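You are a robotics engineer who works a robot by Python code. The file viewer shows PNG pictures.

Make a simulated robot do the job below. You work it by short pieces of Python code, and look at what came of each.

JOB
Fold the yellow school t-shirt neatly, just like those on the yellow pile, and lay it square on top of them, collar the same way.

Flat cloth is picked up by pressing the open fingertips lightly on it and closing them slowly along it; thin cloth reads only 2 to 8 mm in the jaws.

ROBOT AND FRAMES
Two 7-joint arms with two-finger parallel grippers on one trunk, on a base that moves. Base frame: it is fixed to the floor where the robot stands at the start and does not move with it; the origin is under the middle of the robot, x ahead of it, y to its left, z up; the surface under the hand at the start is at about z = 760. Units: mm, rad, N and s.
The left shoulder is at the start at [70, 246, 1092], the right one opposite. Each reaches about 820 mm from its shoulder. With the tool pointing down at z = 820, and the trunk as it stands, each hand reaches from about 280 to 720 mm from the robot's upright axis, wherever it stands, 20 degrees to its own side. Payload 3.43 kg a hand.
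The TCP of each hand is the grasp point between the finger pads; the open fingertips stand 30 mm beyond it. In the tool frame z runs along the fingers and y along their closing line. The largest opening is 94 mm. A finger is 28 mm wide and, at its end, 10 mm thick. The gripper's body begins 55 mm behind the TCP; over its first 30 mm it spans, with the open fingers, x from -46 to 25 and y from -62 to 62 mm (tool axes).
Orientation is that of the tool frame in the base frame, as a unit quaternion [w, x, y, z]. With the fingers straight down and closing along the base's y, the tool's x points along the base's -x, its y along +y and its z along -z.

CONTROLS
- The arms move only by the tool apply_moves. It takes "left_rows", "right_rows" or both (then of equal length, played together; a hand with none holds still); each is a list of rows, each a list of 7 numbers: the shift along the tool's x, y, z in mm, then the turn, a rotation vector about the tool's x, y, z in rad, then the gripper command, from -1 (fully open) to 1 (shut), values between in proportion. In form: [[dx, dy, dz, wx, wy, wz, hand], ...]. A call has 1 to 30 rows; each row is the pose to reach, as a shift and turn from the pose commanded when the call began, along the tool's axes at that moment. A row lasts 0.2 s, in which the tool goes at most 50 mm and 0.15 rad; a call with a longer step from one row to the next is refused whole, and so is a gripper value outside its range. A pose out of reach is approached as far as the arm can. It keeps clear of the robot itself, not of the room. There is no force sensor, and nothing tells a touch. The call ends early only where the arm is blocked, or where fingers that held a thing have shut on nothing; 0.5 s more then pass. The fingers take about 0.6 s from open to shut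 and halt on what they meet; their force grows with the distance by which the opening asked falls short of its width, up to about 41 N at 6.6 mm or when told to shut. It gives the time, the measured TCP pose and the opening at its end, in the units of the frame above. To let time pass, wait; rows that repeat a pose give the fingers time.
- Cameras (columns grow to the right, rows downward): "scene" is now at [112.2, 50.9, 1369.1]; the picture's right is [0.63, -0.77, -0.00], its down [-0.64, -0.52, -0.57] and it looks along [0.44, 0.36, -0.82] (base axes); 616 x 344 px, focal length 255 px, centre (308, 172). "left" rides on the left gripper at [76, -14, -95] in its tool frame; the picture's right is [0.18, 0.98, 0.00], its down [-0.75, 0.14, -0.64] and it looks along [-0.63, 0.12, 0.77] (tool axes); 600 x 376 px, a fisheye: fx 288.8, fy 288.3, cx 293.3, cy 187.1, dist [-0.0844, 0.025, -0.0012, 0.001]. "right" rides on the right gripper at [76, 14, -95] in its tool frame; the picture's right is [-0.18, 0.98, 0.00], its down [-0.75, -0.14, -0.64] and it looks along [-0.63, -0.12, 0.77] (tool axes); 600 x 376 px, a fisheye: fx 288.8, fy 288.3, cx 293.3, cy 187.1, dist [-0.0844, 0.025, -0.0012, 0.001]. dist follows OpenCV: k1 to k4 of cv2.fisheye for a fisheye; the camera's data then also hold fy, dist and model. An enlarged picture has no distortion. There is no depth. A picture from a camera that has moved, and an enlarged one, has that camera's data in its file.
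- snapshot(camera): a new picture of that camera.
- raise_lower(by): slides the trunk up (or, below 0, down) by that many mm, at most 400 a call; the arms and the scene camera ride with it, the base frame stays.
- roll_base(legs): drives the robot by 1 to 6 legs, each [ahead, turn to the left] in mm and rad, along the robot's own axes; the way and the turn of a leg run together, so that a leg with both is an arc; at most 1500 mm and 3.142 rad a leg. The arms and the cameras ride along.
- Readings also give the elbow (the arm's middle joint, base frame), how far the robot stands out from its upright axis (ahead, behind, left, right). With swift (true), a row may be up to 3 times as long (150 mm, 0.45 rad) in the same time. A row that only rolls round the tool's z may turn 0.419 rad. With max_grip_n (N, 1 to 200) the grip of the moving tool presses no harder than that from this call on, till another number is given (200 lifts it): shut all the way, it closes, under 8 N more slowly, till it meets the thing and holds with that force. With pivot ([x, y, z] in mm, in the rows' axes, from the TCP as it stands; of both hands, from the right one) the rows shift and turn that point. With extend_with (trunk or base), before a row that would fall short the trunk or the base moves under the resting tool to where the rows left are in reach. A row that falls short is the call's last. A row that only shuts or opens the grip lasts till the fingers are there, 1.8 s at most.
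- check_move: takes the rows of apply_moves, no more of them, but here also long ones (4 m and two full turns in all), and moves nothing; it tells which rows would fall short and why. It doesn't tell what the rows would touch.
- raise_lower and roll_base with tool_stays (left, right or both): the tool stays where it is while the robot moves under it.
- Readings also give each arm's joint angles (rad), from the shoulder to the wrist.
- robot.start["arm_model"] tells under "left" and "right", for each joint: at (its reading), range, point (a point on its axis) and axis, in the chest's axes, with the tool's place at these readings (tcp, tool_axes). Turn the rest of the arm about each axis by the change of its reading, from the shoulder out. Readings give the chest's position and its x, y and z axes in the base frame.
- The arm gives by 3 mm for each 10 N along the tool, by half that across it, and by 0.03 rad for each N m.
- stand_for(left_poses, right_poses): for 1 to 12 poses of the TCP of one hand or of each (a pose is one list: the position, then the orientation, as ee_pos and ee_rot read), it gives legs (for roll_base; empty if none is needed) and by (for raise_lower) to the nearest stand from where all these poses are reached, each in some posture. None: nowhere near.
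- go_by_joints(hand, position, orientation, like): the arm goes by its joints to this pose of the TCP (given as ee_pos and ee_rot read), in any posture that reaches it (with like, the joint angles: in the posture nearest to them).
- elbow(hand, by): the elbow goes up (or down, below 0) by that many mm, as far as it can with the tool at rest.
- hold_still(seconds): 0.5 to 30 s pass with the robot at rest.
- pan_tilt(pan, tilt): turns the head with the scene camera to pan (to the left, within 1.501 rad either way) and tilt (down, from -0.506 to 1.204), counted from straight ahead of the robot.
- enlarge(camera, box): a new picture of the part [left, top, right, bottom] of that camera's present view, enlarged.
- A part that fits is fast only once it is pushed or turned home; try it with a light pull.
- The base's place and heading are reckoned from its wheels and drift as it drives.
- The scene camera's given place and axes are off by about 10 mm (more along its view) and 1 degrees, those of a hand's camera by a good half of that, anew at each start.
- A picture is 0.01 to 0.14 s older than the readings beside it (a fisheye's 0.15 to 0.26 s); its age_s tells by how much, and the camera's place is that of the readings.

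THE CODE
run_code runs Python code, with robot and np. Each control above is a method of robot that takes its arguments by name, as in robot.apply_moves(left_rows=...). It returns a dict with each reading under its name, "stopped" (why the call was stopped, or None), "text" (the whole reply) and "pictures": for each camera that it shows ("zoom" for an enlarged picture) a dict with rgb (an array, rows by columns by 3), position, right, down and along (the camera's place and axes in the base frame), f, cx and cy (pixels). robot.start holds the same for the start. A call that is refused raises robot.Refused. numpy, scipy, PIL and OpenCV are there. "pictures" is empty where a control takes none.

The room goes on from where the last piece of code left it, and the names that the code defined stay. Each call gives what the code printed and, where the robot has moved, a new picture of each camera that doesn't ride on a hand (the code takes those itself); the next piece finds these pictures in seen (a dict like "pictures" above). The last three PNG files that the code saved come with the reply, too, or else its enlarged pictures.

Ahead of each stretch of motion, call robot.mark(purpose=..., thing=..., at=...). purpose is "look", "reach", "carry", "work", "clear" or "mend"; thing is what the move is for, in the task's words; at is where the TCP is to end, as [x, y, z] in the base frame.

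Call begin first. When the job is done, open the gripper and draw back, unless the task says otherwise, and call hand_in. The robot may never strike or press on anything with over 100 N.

Request:
begin()

```text
The code runs in /workdir/runs/start0.
time: 0.0
left_ee_pos: [414.6, 445.9, 1057.8]
left_ee_rot: [0.0, 0.001, 1.0, -0.001]
left_grip_width: 94.0
left_joint angles: [2.726, -0.223, -0.796, 1.836, 0.885, -1.415, -0.499]
left_elbow: [205.0, 203.0, 1346.0]
right_ee_pos: [488.4, 25.6, 1062.6]
right_ee_rot: [-0.001, 0.001, 1.0, 0.0]
right_grip_width: 94.0
right_joint angles: [2.32, 0.089, 1.075, 1.354, 1.871, 1.712, -2.656]
right_elbow: [293.0, -246.0, 1279.0]
trunk travel left (down, up): [-672.0, 168.0]
robot x, y, heading: [4.0, -1.7, -0.003]
stands out: [540.0, 270.0, 510.0, 320.0]
chest position: [0.2, 0.1, 1092.0]
chest axes: [[1.0, 0.0, -0.0002], [0.0, 1.0, 0.0], [0.0002, 0.0, 1.0]]
head pan, tilt: [0.686, 0.969]
at 0 s; pictures: scene
```

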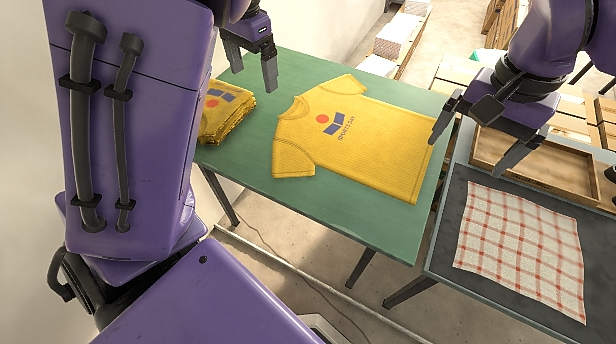

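```python
print(robot.start.keys())
print(robot.start['arm_model'])
from PIL import Image
import cv2
def sv(p,name,sc=1):
    im=Image.fromarray(p['rgb'].astype(np.uint8))
    if sc!=1: im=im.resize((int(im.width*sc),int(im.height*sc)),Image.LANCZOS)
    im.save(name)
s=robot.snapshot(camera='scene')['pictures']['scene']
print({k:v for k,v in s.items() if k!='rgb'})
l=robot.snapshot(camera='left')['pictures']['left']
r=robot.snapshot(camera='right')['pictures']['right']
print({k:v for k,v in l.items() if k!='rgb'})
z=robot.enlarge(camera='scene',box=[180,40,460,240])['pictures']['zoom']
print({k:v for k,v in z.items() if k!='rgb'},z['rgb'].shape)
sv(l,'l.png',2);sv(r,'r.png',2);sv(z,'z.png')
```

```text
dict_keys(['stopped', 'text', 'time', 'left_ee_pos', 'left_ee_rot', 'left_grip_width', 'left_joint angles', 'left_elbow', 'right_ee_pos', 'right_ee_rot', 'right_grip_width', 'right_joint angles', 'right_elbow', 'trunk travel left (down, up)', 'robot x, y, heading', 'stands out', 'chest position', 'chest axes', 'head pan, tilt', 'pictures', 'arm_model'])
{'left': {'at': [2.72568, -0.2234, -0.79517, 1.83556, 0.88558, -1.41599, -0.49899], 'range': [[-1.15192, 2.96706], [-0.40143, 2.56563], [-2.56563, 2.56563], [0.03491, 2.51327], [-2.86234, 2.86234], [-2.86234, 2.86234], [-3.00197, 3.00197]], 'point': [[69.8, 177.0, 0.1], [69.8, 246.2, 0.1], [104.0, 227.0, 77.6], [204.7, 202.7, 254.3], [283.2, 279.9, 239.5], [414.3, 446.0, 156.1], [414.3, 445.9, 101.1]], 'axis': [[0.0, -1.0, 0.0], [-0.9149, 0.0, 0.4038], [-0.3938, 0.2216, -0.8921], [-0.5906, 0.6827, 0.4302], [-0.5767, -0.73, 0.3667], [0.4136, -0.7604, 0.5007], [0.0004, 0.0009, 1.0]], 'slides': [False, False, False, False, False, False, False], 'tcp': [414.3, 445.8, -33.9], 'tool_axes': [[-1.0, 0.0012, 0.0004], [0.0012, 1.0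, -0.0009], [-0.0004, -0.0009, -1.0]]}, 'right': {'at': [2.31884, 0.08954, 1.07425, 1.35525, 1.87117, 1.71269, -2.65604], 'range': [[-1.15192, 2.96706], [-0.40143, 2.56563], [-2.56563, 2.56563], [0.03491, 2.51327], [-2.86234, 2.86234], [-2.86234, 2.86234], [-3.00197, 3.00197]], 'point': [[69.8, -177.1, 0.1], [69.8, -246.3, 0.1], [133.2, -254.1, 58.9], [292.5, -246.3, 187.5], [367.8, -164.9, 193.6], [488.1, 25.3, 160.9], [488.1, 25.4, 105.9]], 'axis': [[0.0, -1.0, 0.0], [0.6803, 0.0, -0.7329], [0.73, -0.0895, 0.6776], [-0.567, 0.4744, 0.6734], [0.529, 0.8363, -0.1438], [-0.4029, 0.7671, -0.4992], [-0.0008, 0.0009, -1.0]], 'slides': [False, False, False, False, False, False, False], 'tcp': [488.0, 25.5, -29.1], 'tool_axes': [[-1.0, 0.0021, 0.0008], [0.0021, 1.0, 0.0009], [-0.0008, 0.0009, -1.0]]}}
{'position': array([ 112.2,   50.9, 1369.1]), 'right': array([ 6.339e-01, -7.734e-01, -1.000e-04]), 'down': array([-0.6376, -0.5225, -0.5661]), 'along': array([ 0.4378,  0.3589, -0.8243]), 'f': 255.0, 'cx': 308.0, 'cy': 172.0, 'age_s': 0.111}
{'position': array([ 338.6,  431.9, 1153.6]), 'right': array([-1.822e-01,  9.832e-01,  5.000e-04]), 'down': array([0.7544, 0.1395, 0.6415]), 'along': array([ 0.6307,  0.1172, -0.7672]), 'f': 288.8, 'cx': 293.3, 'cy': 187.1, 'fy': 288.3, 'dist': array([-0.0844,  0.025 , -0.0012,  0.001 ]), 'model': 'fisheye', 'age_s': 0.21}
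{'position': array([ 112.2,   50.9, 1369.1]), 'right': array([ 6.339e-01, -7.734e-01, -1.000e-04]), 'down': array([-0.6376, -0.5225, -0.5661]), 'along': array([ 0.4378,  0.3589, -0.8243]), 'f': 438.6, 'cx': 287.4, 'cy': 227.0, 'age_s': 0.111} (344, 616, 3)
at 0 s; pictures: l.png, r.png, z.png
```

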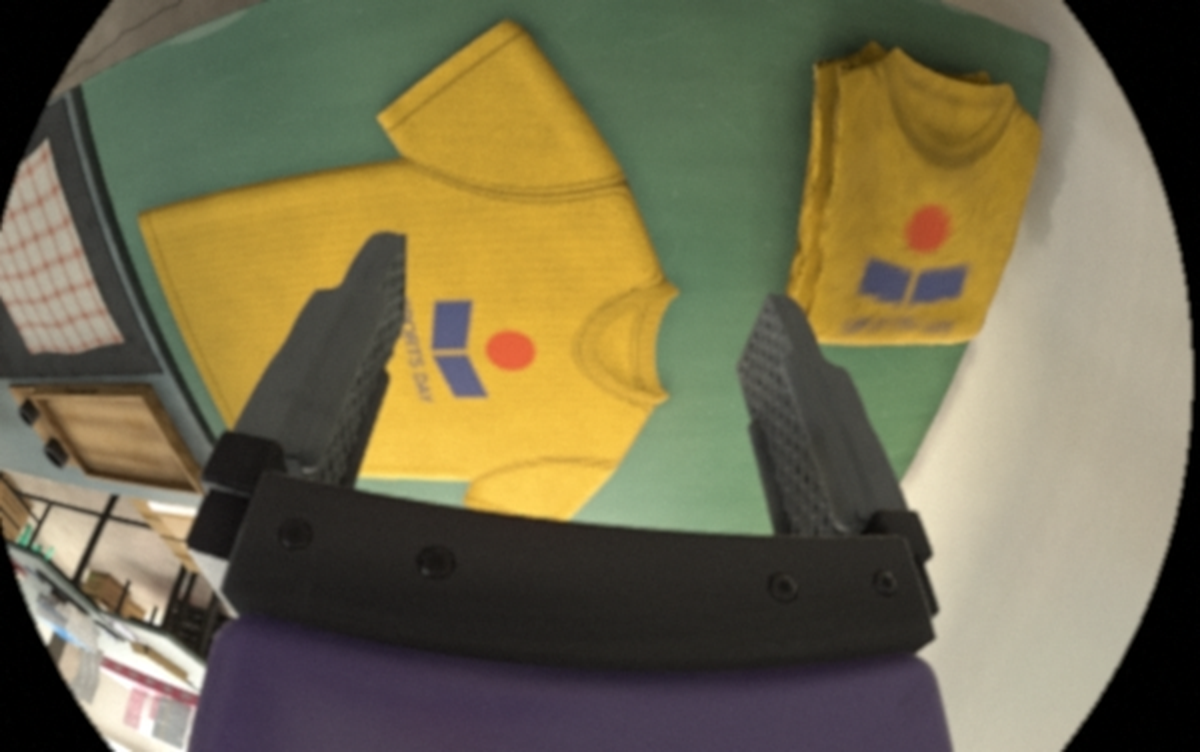

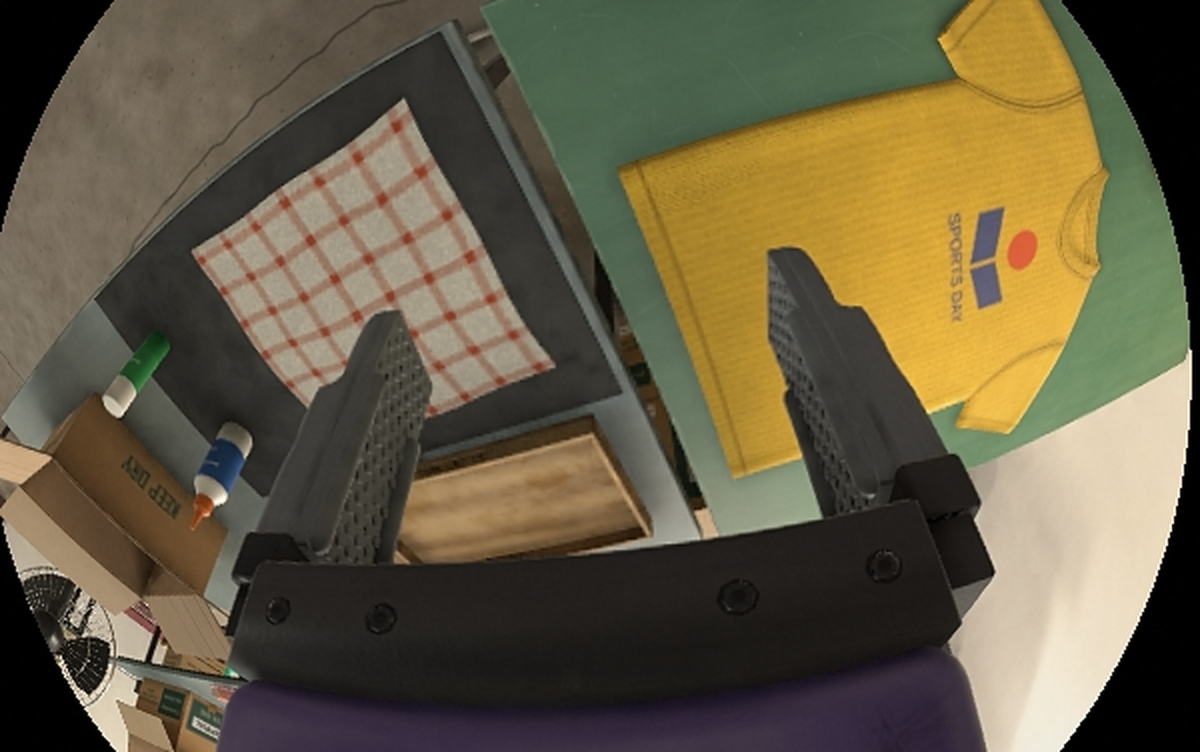

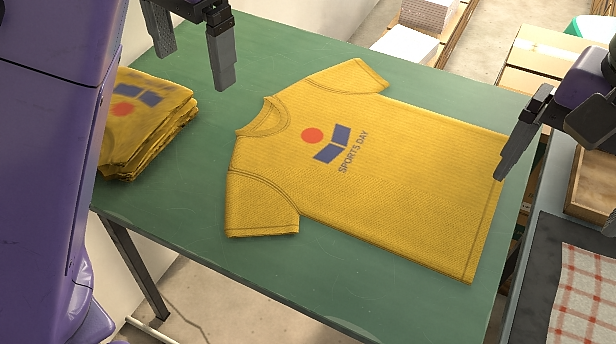

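```python
def proj(p,P):
    P=np.asarray(P,float); d=P-p['position']
    x=d@p['right']; y=d@p['down']; z=d@p['along']
    if p.get('model')=='fisheye':
        rr=np.hypot(x,y)+1e-9; th=np.arctan2(rr,z); k=p['dist']
        td=th*(1+k[0]*th**2+k[1]*th**4+k[2]*th**6+k[3]*th**8)
        return np.stack([p['cx']+p['f']*td*x/rr,p['cy']+p['fy']*td*y/rr],-1)
    z=np.where(z>1,z,1e-3)
    return np.stack([p['cx']+p['f']*x/z,p['cy']+p['f']*y/z],-1)
def ray(p,u,v):
    if p.get('model')=='fisheye':
        a=(u-p['cx'])/p['f']; b=(v-p['cy'])/p['fy']; td=np.hypot(a,b)+1e-12; k=p['dist']; th=td
        for i in range(30): th=td/(1+k[0]*th**2+k[1]*th**4+k[2]*th**6+k[3]*th**8)
        d=np.sin(th)*(a/td*p['right']+b/td*p['down'])+np.cos(th)*p['along']
    else:
        d=(u-p['cx'])/p['f']*p['right']+(v-p['cy'])/p['f']*p['down']+p['along']
    return d/np.linalg.norm(d)
def hit(p,u,v,z=760):
    d=ray(p,u,v); return p['position']+d*(z-p['position'][2])/d[2]
def top(p,xr=(200,900),yr=(-50,850),z=760,sc=1.3,grid=50):
    # picture: up=+x, left=+y
    H=int((xr[1]-xr[0])*sc); W=int((yr[1]-yr[0])*sc)
    X=xr[1]-(np.arange(H)+.5)/sc; Y=yr[1]-(np.arange(W)+.5)/sc
    XX,YY=np.meshgrid(X,Y,indexing='ij')
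    uv=proj(p,np.stack([XX,YY,np.full_like(XX,z)],-1)).astype(np.float32)
    im=cv2.remap(np.ascontiguousarray(p['rgb'].astype(np.uint8)),uv[...,0],uv[...,1],cv2.INTER_CUBIC)
    if grid:
        ov=im.copy()
        for x in range(int(np.ceil(xr[0]/grid))*grid,xr[1]+1,grid):
            r_=int((xr[1]-x)*sc); cv2.line(ov,(0,r_),(W,r_),(255,255,255),1); cv2.putText(im,str(x),(2,r_-2),0,.4,(255,0,0),1); cv2.putText(ov,str(x),(2,r_-2),0,.4,(255,0,0),1)
        for y in range(int(np.ceil(yr[0]/grid))*grid,yr[1]+1,grid):
            c=int((yr[1]-y)*sc); cv2.line(ov,(c,0),(c,H),(255,255,255),1); cv2.putText(im,str(y),(c+2,12),0,.4,(255,0,0),1); cv2.putText(ov,str(y),(c+2,12),0,.4,(255,0,0),1)
        im=cv2.addWeighted(im,.7,ov,.3,0)
    return im
def svt(im,name): Image.fromarray(im).save(name)
s0,l0,r0,z0=s,l,r,z
svt(top(z),'a.png');svt(top(l),'b.png');svt(top(r),'c.png')
```

```text
at 0 s; pictures: a.png, b.png, c.png
```

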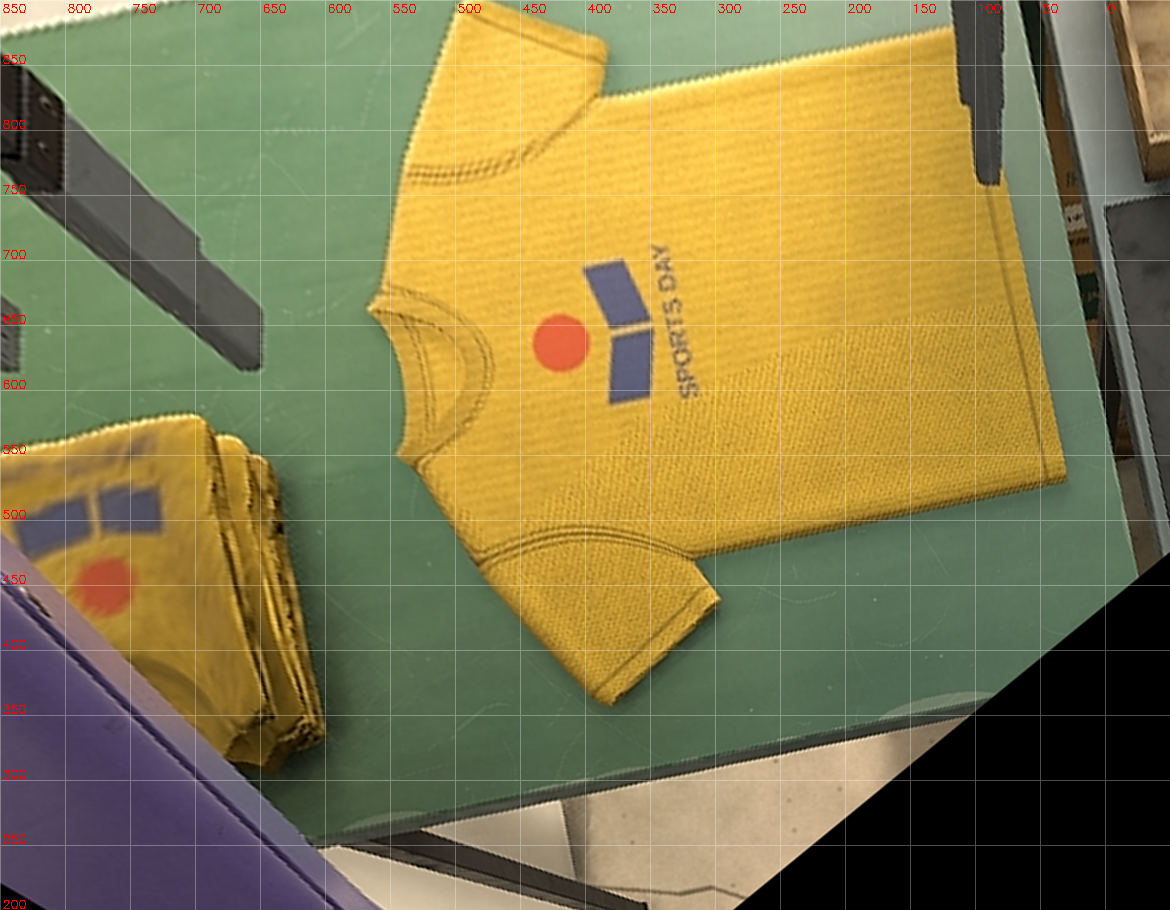

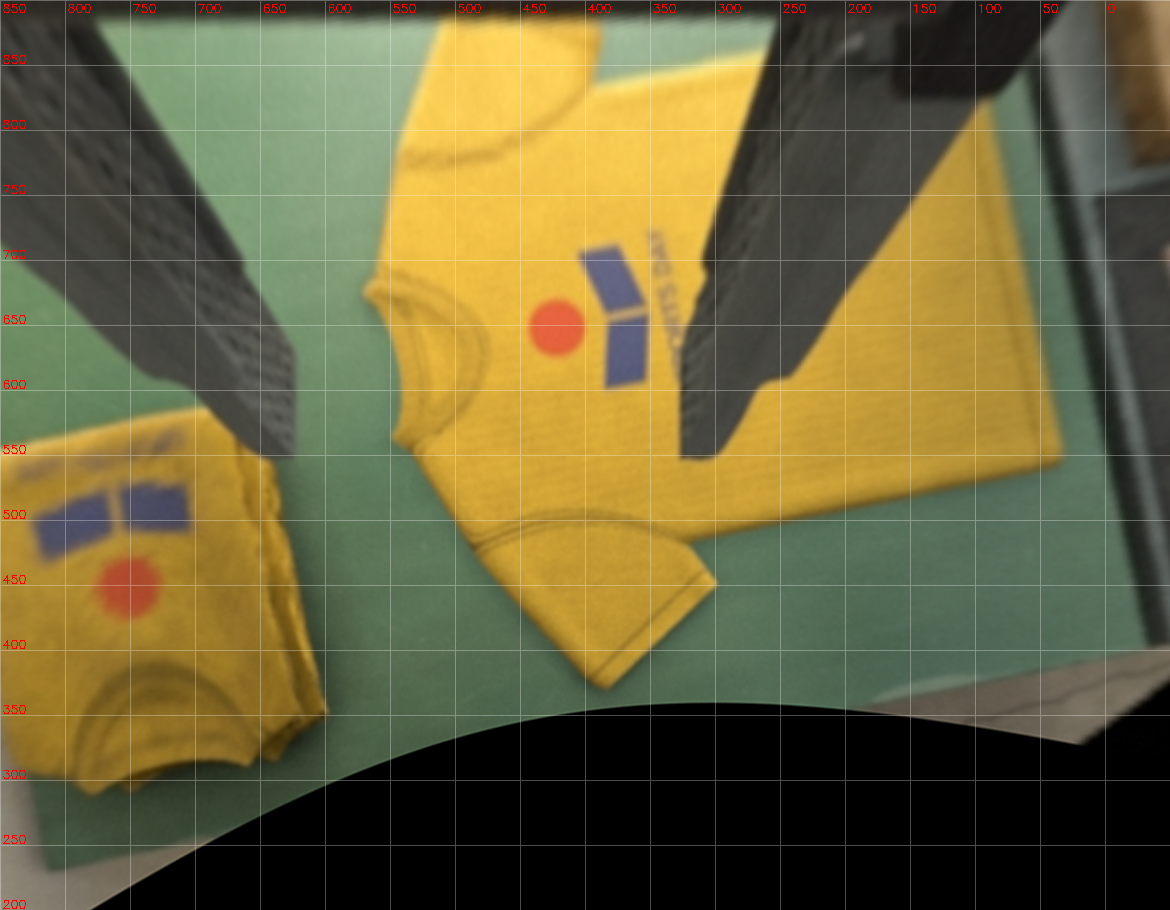

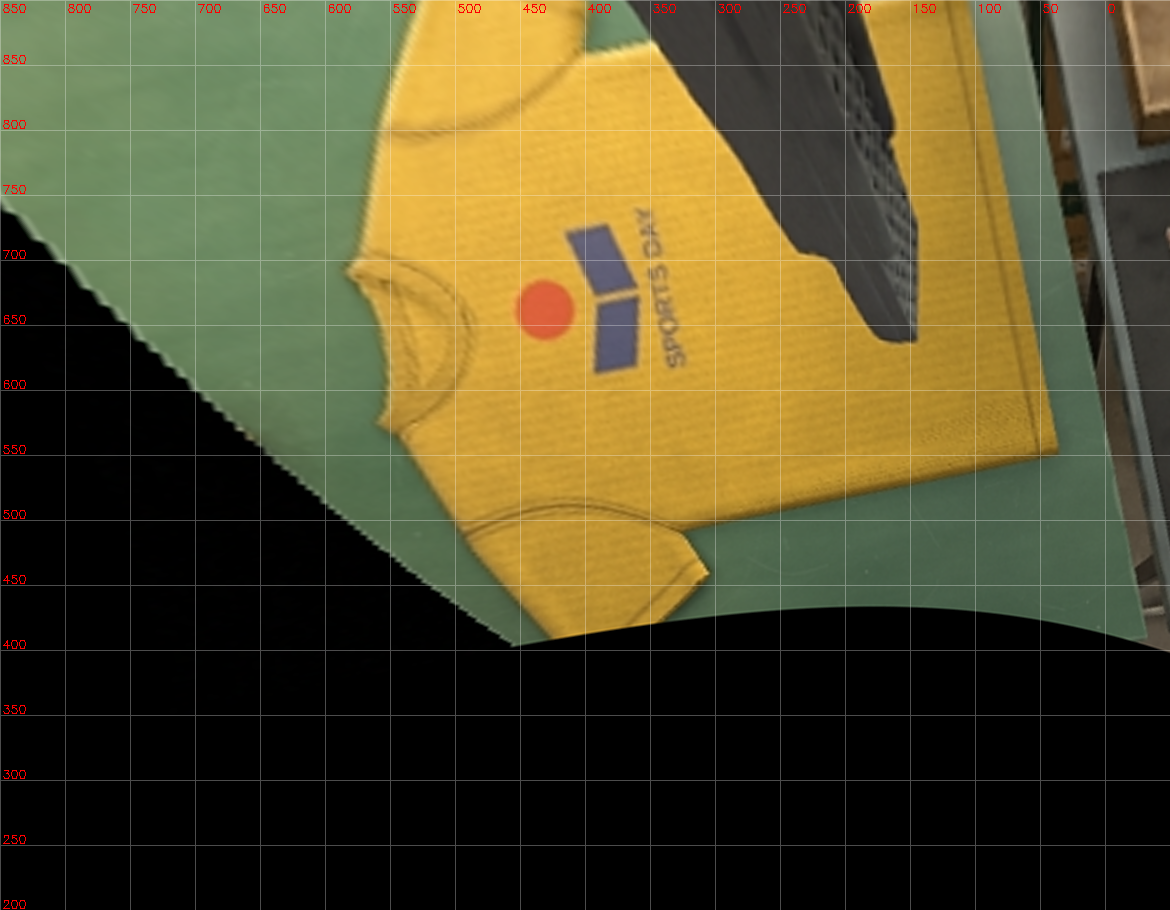

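```python
zl=robot.enlarge(camera='left',box=[380,10,540,190])['pictures']['zoom']
print({k:v for k,v in zl.items() if k!='rgb'},zl['rgb'].shape)
zs=robot.enlarge(camera='scene',box=[185,70,275,155])['pictures']['zoom']
sv(zl,'a.png',2);sv(zs,'b.png',2)
zs2=robot.enlarge(camera='scene',box=[260,60,450,215])['pictures']['zoom']
sv(zs2,'c.png',2)
```

```text
{'position': array([ 338.6,  431.9, 1153.6]), 'right': array([-1.822e-01,  9.832e-01,  5.000e-04]), 'down': array([0.7544, 0.1395, 0.6415]), 'along': array([ 0.6307,  0.1172, -0.7672]), 'f': 277.8, 'cx': 4.0, 'cy': 595.6, 'age_s': 0.21} (600, 600, 3)
at 0 s; pictures: a.png, b.png, c.png
```

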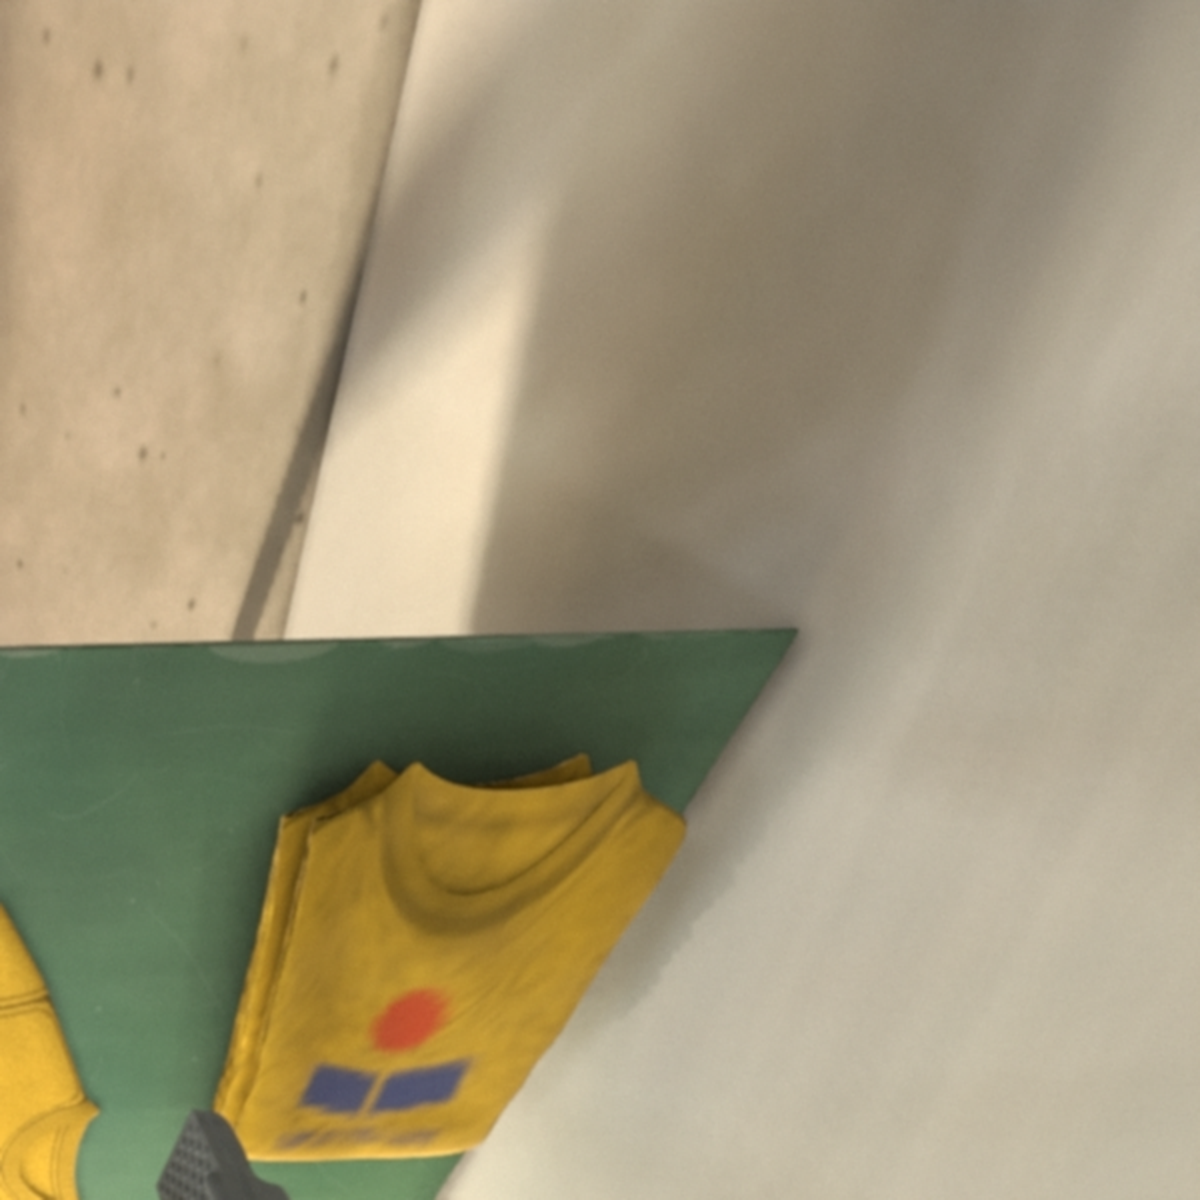

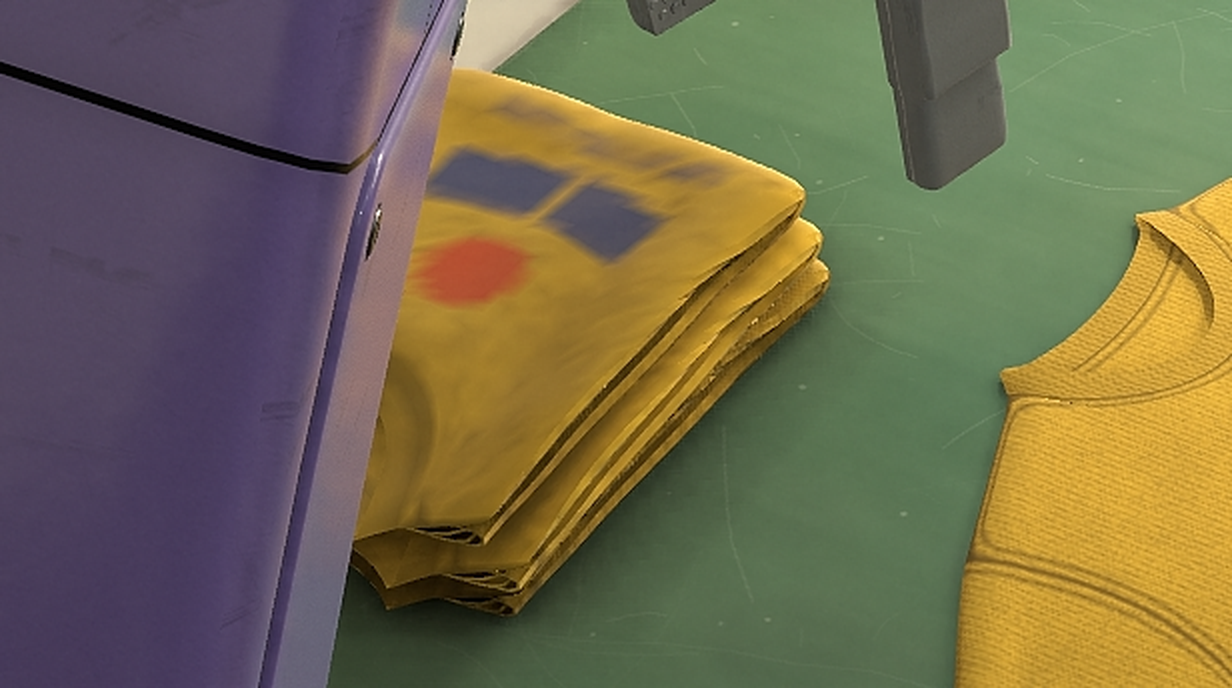

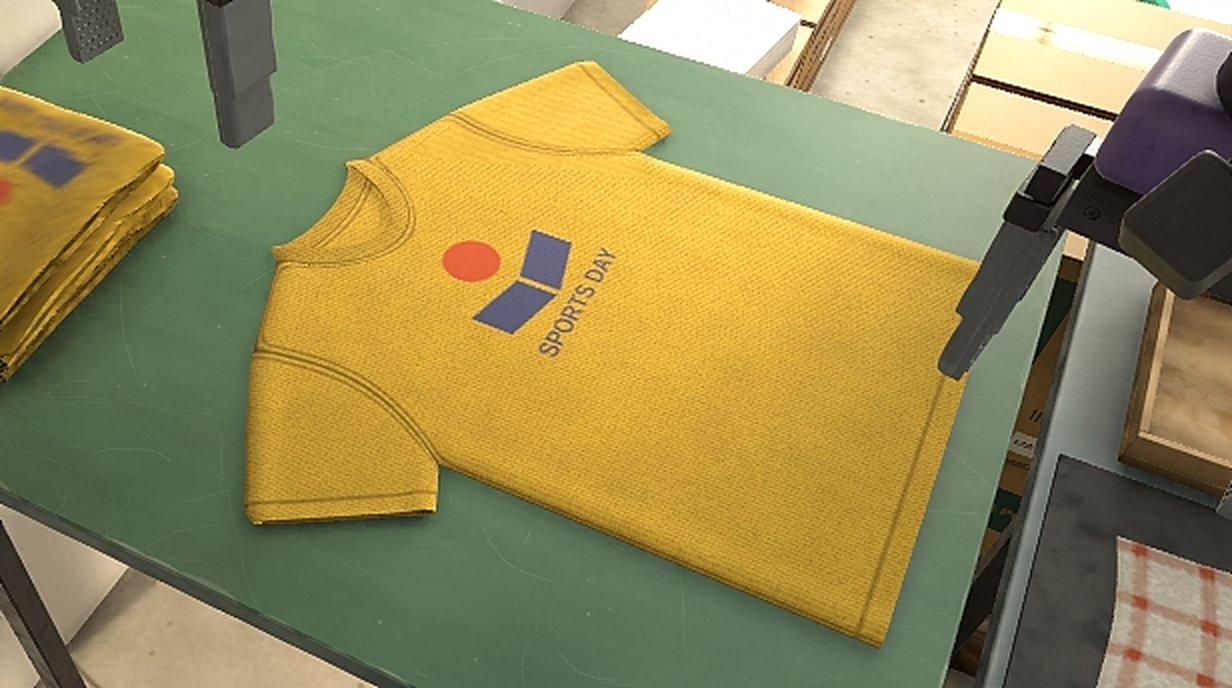

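```python
def tri(obs):
    A=np.zeros((3,3));b=np.zeros(3)
    for p,u,v in obs:
        d=ray(p,u,v);M=np.eye(3)-np.outer(d,d);A+=M;b+=M@p['position']
    X=np.linalg.solve(A,b)
    return X,[np.round(np.linalg.norm(np.cross(X-p['position'],ray(p,u,v))),1) for p,u,v in obs]
def redc(p,box=None):
    im=p['rgb'].astype(float);R,G,B=im[...,0],im[...,1],im[...,2]
    m=((R>130)&(G<0.55*R)&(B>0.12*R)&(B<0.5*R)).astype(np.uint8)
    n,lab,st,c=cv2.connectedComponentsWithStats(m)
    return [(np.round(c[i],1),st[i,4]) for i in range(1,n) if st[i,4]>40]
for n,p in dict(l=l0,r=r0,zl=zl,zs=zs,zs2=zs2).items(): print(n,redc(p))
# table edges
for nm,p,pts in [('zl',zl,[(0,324),(398,314),(218,599)]),('r',r0,[(241,4),(350,255)]),('l',l0,[(524,21),(450,240)]),('zs2',zs2,[(0,247),(200,343),(472,343),(518,79),(238,0)])]:
    print(nm,[np.round(hit(p,*q),0) for q in pts])
print('wall floor',[np.round(hit(zl,*q,z=0),0) for q in [(202,0),(133,318)]], [np.round(hit(zl,*q,z=80),0) for q in [(210,0),(142,318)]])
print('base',[np.round(hit(s0,*q,z=z_),0) for q in [(318,314),(352,343)] for z_ in (200,300)])
zb=robot.enlarge(camera='scene',box=[170,150,460,344])['pictures']['zoom']; sv(zb,'a.png',2)
zt=robot.enlarge(camera='scene',box=[190,0,460,150])['pictures']['zoom']; sv(zt,'b.png',2)
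```

```text
l [(array([463.4, 114.3]), np.int32(328)), (array([254.8, 174.7]), np.int32(334))]
r [(array([510.7, 124.6]), np.int32(200))]
zl [(array([203.9, 510.3]), np.int32(676))]
zs [(array([235.7, 135. ]), np.int32(1147))]
zs2 [(array([ 1.5, 94.7]), np.int32(41)), (array([235.3, 130.3]), np.int32(444))]
zl [array([309., 422., 760.]), array([230., 813., 760.]), array([598., 886., 760.])]
r [array([411., -31., 760.]), array([968.,  70., 760.])]
l [array([228., 810., 760.]), array([762., 912., 760.])]
zs2 [array([269., 524., 760.]), array([329., 234., 760.]), array([531., -12., 760.]), array([1025.,  131.,  760.]), array([913., 624., 760.])]
wall floor [array([-263.,  711.,    0.]), array([168., 788.,   0.])] [array([-224.,  706.,   80.]), array([176., 787.,  80.])]
base [array([223.,  89., 200.]), array([213.,  86., 300.]), array([228., -70., 200.]), array([218., -60., 300.])]
at 0 s; pictures: a.png, b.png
```

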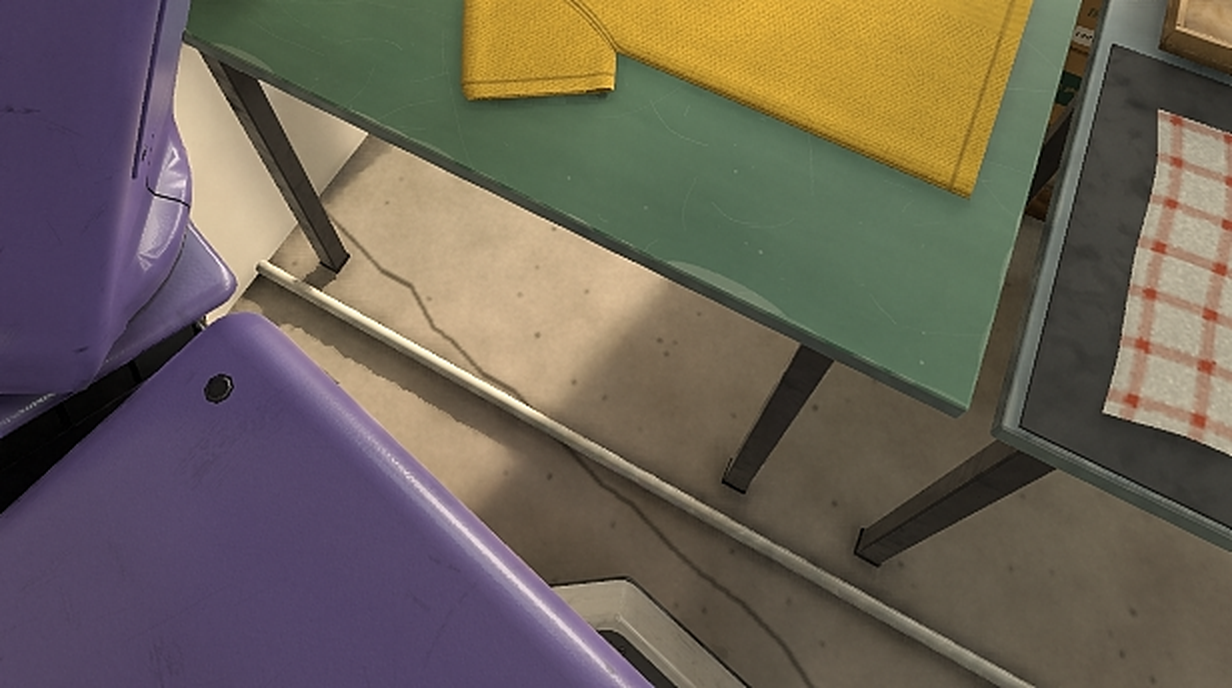

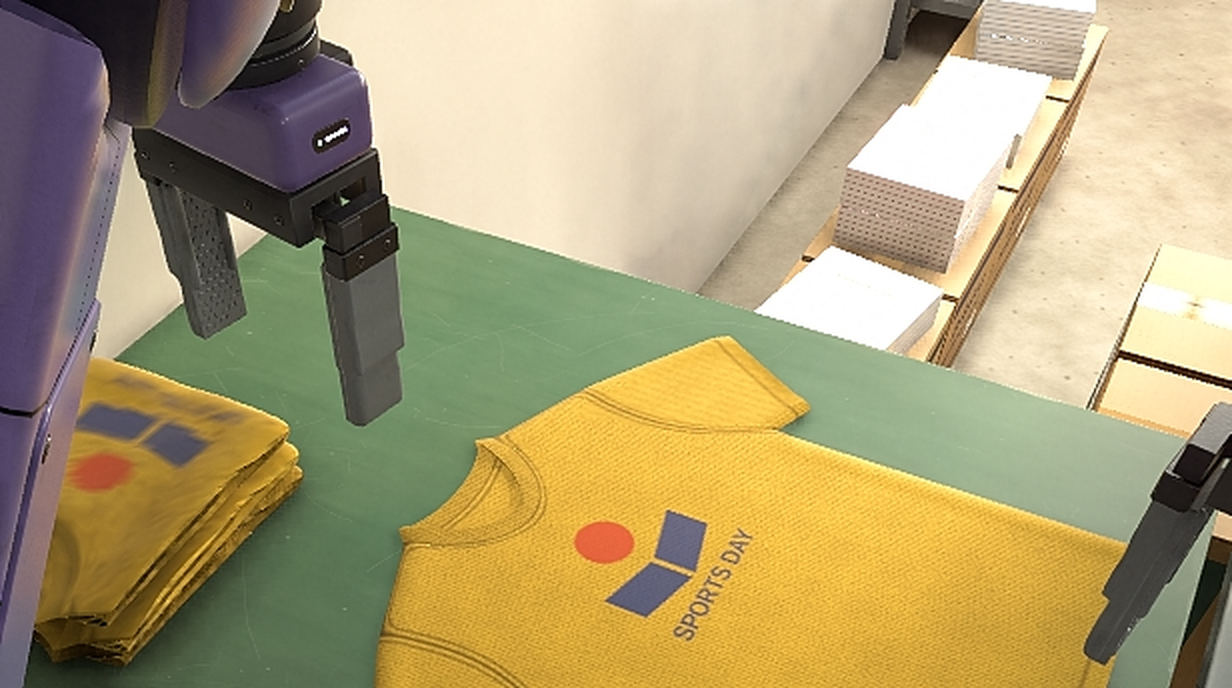

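```python
print('pile red',tri([(l0,463.4,114.3),(zs,235.7,135)]),tri([(zl,203.9,510.3),(zs,235.7,135)]))
print('shirt red',tri([(l0,254.8,174.7),(r0,510.7,124.6),(zs2,235.3,130.3)]),tri([(l0,254.8,174.7),(r0,510.7,124.6)]),tri([(l0,254.8,174.7),(zs2,235.3,130.3)]))
print('hem',tri([(l0,69,107.5),(r0,309,84),(zs2,440,323)]),tri([(l0,69,107.5),(r0,309,84)]))
A=np.radians(11.0)
U=np.array([np.cos(A),np.sin(A),0]);V=np.array([-np.sin(A),np.cos(A),0]);Z=np.array([0,0,1.])
def T(P): P=np.asarray(P,float); return np.array([P@U,P@V,P[2]])
def B(u,v,z): return u*U+v*V+z*Z
print('pipe',[np.round(T(hit(zb,*q,z=15))) for q in [(131,134),(300,225),(510,340)]])
print('legs',[np.round(T(hit(zb,*q,z=0))) for q in [(168,136),(368,245),(435,282)]])
print('base',[np.round(hit(zb,*q,z=z_)) for q in [(277,291),(314,288),(376,343)] for z_ in (150,300)])
print('wall',[np.round(T(hit(zt,*q,z=0))) for q in [(350,146),(441,29)]],[np.round(T(hit(zb,*q,z=0))) for q in [(183,66),(110,152)]])
def topT(p,ur=(330,1060),vr=(-130,800),z=760,sc=1.3,grid=50):
    H=int((ur[1]-ur[0])*sc); W=int((vr[1]-vr[0])*sc)
    X=ur[1]-(np.arange(H)+.5)/sc; Y=vr[1]-(np.arange(W)+.5)/sc
    XX,YY=np.meshgrid(X,Y,indexing='ij')
    P=XX[...,None]*U+YY[...,None]*V+z*Z
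    uv=proj(p,P).astype(np.float32)
    im=cv2.remap(np.ascontiguousarray(p['rgb'].astype(np.uint8)),uv[...,0],uv[...,1],cv2.INTER_CUBIC)
    if grid:
        ov=im.copy()
        us=range(int(np.ceil(ur[0]/grid))*grid,int(ur[1])+1,grid); vs=range(int(np.ceil(vr[0]/grid))*grid,int(vr[1])+1,grid)
        for x in us: r_=int((ur[1]-x)*sc); cv2.line(ov,(0,r_),(W,r_),(255,255,255),1)
        for y in vs: c=int((vr[1]-y)*sc); cv2.line(ov,(c,0),(c,H),(255,255,255),1)
        im=cv2.addWeighted(im,.7,ov,.3,0)
        for x in us: cv2.putText(im,str(x),(2,int((ur[1]-x)*sc)-2),0,.4,(255,0,0),1)
        for y in vs: cv2.putText(im,str(y),(int((vr[1]-y)*sc)+2,12),0,.4,(255,0,0),1)
    return im
svt(topT(zs2,z=763),'a.png');svt(topT(l0,z=763),'b.png');svt(topT(zl,ur=(380,750),vr=(500,800),z=815,sc=2.5),'c.png')
```

```text
pile red (array([437.64355   , 733.11613004, 785.51954099]), [np.float64(4.9), np.float64(4.9)]) (array([438.24513387, 735.31898039, 783.90847112]), [np.float64(4.5), np.float64(4.5)])
shirt red (array([649.80834651, 423.05177372, 758.03526659]), [np.float64(2.0), np.float64(11.0), np.float64(9.6)]) (array([651.71120376, 422.24741253, 763.58987683]), [np.float64(6.2), np.float64(6.2)]) (array([645.48465054, 421.83346047, 754.7927293 ]), [np.float64(4.2), np.float64(4.2)])
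hem (array([547.35571556,  31.43171619, 751.90454314]), [np.float64(3.3), np.float64(8.8), np.float64(9.1)]) (array([547.61591288,  36.3251073 , 761.96482018]), [np.float64(3.4), np.float64(3.4)])
pipe [array([368., 756.,  15.]), array([382., 156.,  15.]), array([ 391., -432.,   15.])]
legs [array([422., 656.,   0.]), array([428., -35.,   0.]), array([ 429., -230.,    0.])]
base [array([173., 157., 150.]), array([165., 144., 300.]), array([233.,  94., 150.]), array([218.,  88., 300.]), array([236., -81., 150.]), array([220., -64., 300.])]
wall [array([2161.,  760.,    0.]), array([3295.,  765.,    0.])] [array([657., 770.,   0.]), array([293., 783.,   0.])]
at 0 s; pictures: a.png, b.png, c.png
```

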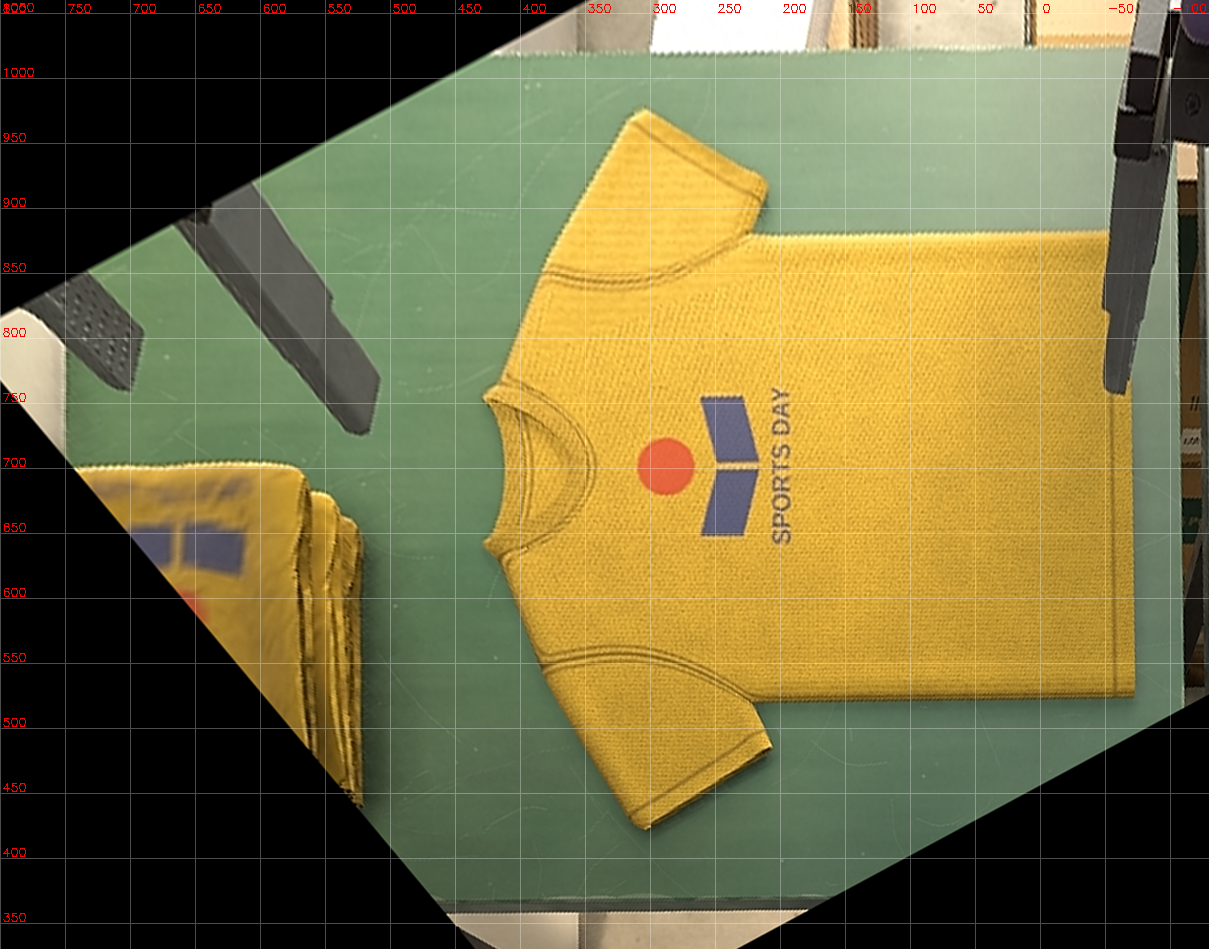

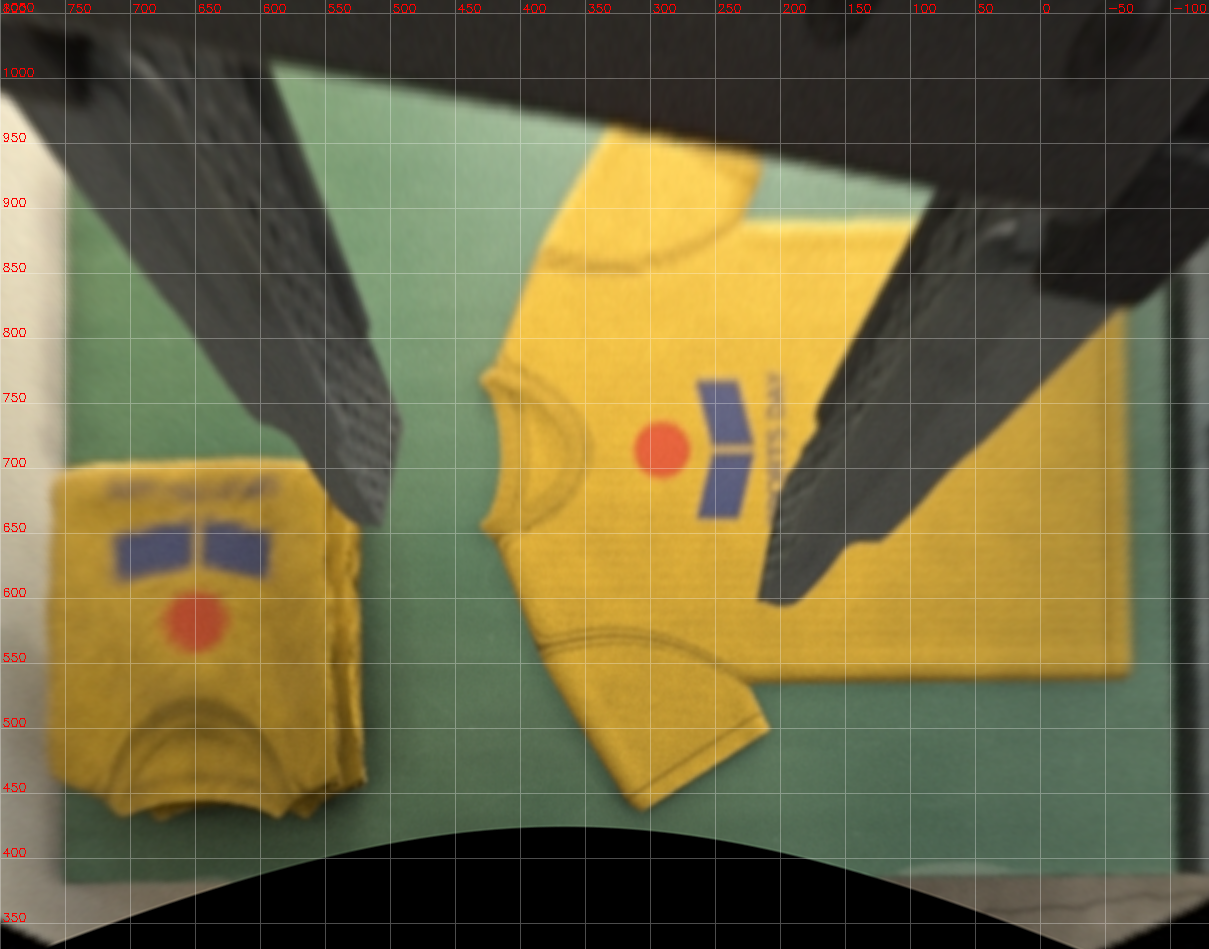

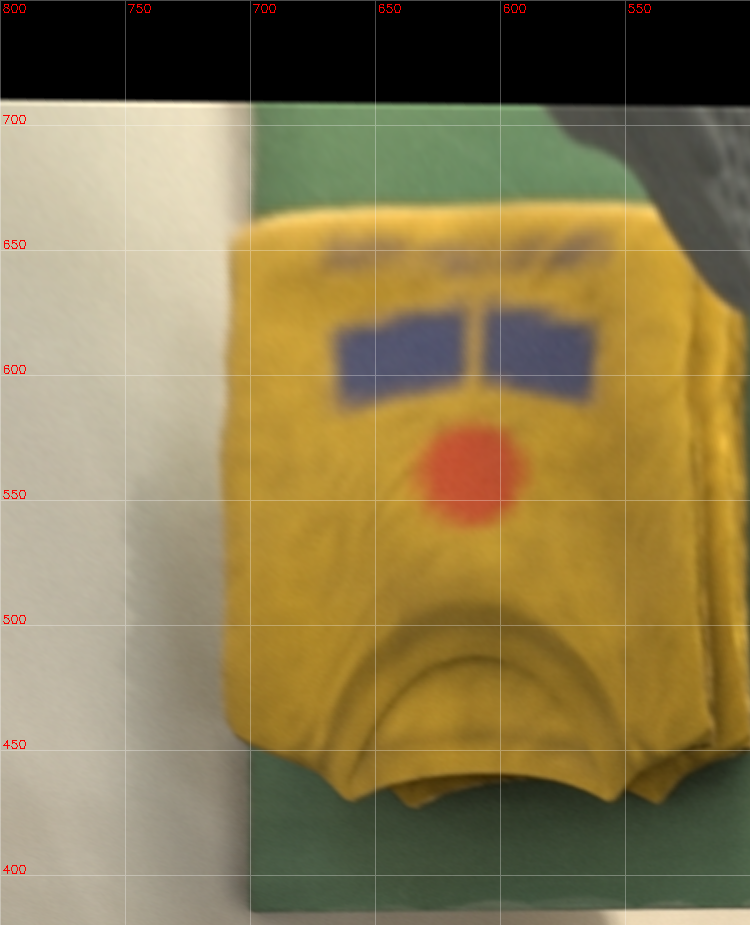

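```python
from scipy.spatial.transform import Rotation as Ro, Slerp
def q2R(q): return Ro.from_quat([q[1],q[2],q[3],q[0]]).as_matrix()
def R2q(R): q=Ro.from_matrix(R).as_quat(); return [float(q[3]),float(q[0]),float(q[1]),float(q[2])]
def Rdown(hdeg,base=False):
    h=np.radians(hdeg)+(0 if base else A); x=np.array([np.cos(h),np.sin(h),0]); z=-Z
    return np.stack([x,np.cross(z,x),z],1)
def lean(R,toward,deg):
    # wrist leans toward horizontal direction 'toward'
    t=np.asarray(toward,float); t=t/np.linalg.norm(t)
    return Ro.from_rotvec(np.cross(Z,t)*np.radians(deg)).as_matrix()@R
def G(w): return float(np.clip(1-2*w/94,-1,1))
cmd={}; last=robot.start
def sync(r,hands=('left','right')):
    for h in hands:
        g=cmd[h][2] if h in cmd else -1
        cmd[h]=(np.array(r[h+'_ee_pos'],float),q2R(r[h+'_ee_rot']),g)
sync(last)
def rows_of(h,poses):
    p0,R0,_=cmd[h]
    return [[*map(float,R0.T@(p-p0)),*map(float,Ro.from_matrix(R0.T@R).as_rotvec()),float(g)] for p,R,g in poses]
def path(h,wps,start=None):
    # wps: (pos,R or None,grip or None,n rows)
    p0,R0,g0=start or cmd[h]; out=[]
    for p,R,g,n in wps:
        p=p0 if p is None else np.asarray(p,float); R=R0 if R is None else R; g=g0 if g is None else g
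        rv=Ro.from_matrix(R0.T@R).as_rotvec()
        for i in range(1,n+1):
            t=i/n; out.append((p0+(p-p0)*t,R0@Ro.from_rotvec(rv*t).as_matrix(),g0+(g-g0)*t))
        p0,R0,g0=p,R,g
    return out
def show(r):
    for h in ('left','right'):
        print(h,'uvz',np.round(T(r[h+'_ee_pos']),1),'err',np.round(T(np.array(r[h+'_ee_pos'])-cmd[h][0]),1),'w',r[h+'_grip_width'],'elbow',np.round(T(r[h+'_elbow'])),'q',np.round(r[h+'_joint angles'],2))
    print('t',r['time'],'stopped',r['stopped'],'base',r['robot x, y, heading'],'chest z',r['chest position'][2],'out',r['stands out'])
def chk(L=None,R=None):
    kw={}
    if L: kw['left_rows']=rows_of('left',L)
    if R: kw['right_rows']=rows_of('right',R)
    print(robot.check_move(**kw)['text'])
def go(L=None,R=None,quiet=False,**kw):
    global last
    if L: kw['left_rows']=rows_of('left',L)
    if R: kw['right_rows']=rows_of('right',R)
    r=robot.apply_moves(**kw); last=r
    if L: cmd['left']=L[-1]
    if R: cmd['right']=R[-1]
    if r['stopped']: print(r['text'])
    if not quiet: show(r)
    return r
def snap(c): return robot.snapshot(camera=c)['pictures'][c]
def zoom(c,box): return robot.enlarge(camera=c,box=[int(b) for b in box])['pictures']['zoom']
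L=path('left',[([420,190,1020],Rdown(90,True),G(56),12)])
R=path('right',[([420,-255,1020],Rdown(90,True),G(56),12)])
chk(L,R)
print(robot.stand_for(left_poses=[[*B(u,390,z),*R2q(Rdown(90))] for u,z in [(610,790),(430,1190),(780,800)]],right_poses=[[*B(u,-50,z),*R2q(Rdown(90))] for u,z in [(610,790),(430,1190),(780,800)]])['text'])
```

```text
left hand would fall short: row 7, 8, 9, 10, 11, 12 (row 7: the arm would meet the robot's body; short by 12.0 mm and 0.07 rad; another posture of the arm reaches the last pose; with extend_with the robot looks for a place from which the rows are in reach)
legs: None
by: None
at 0 s; pictures: scene
```

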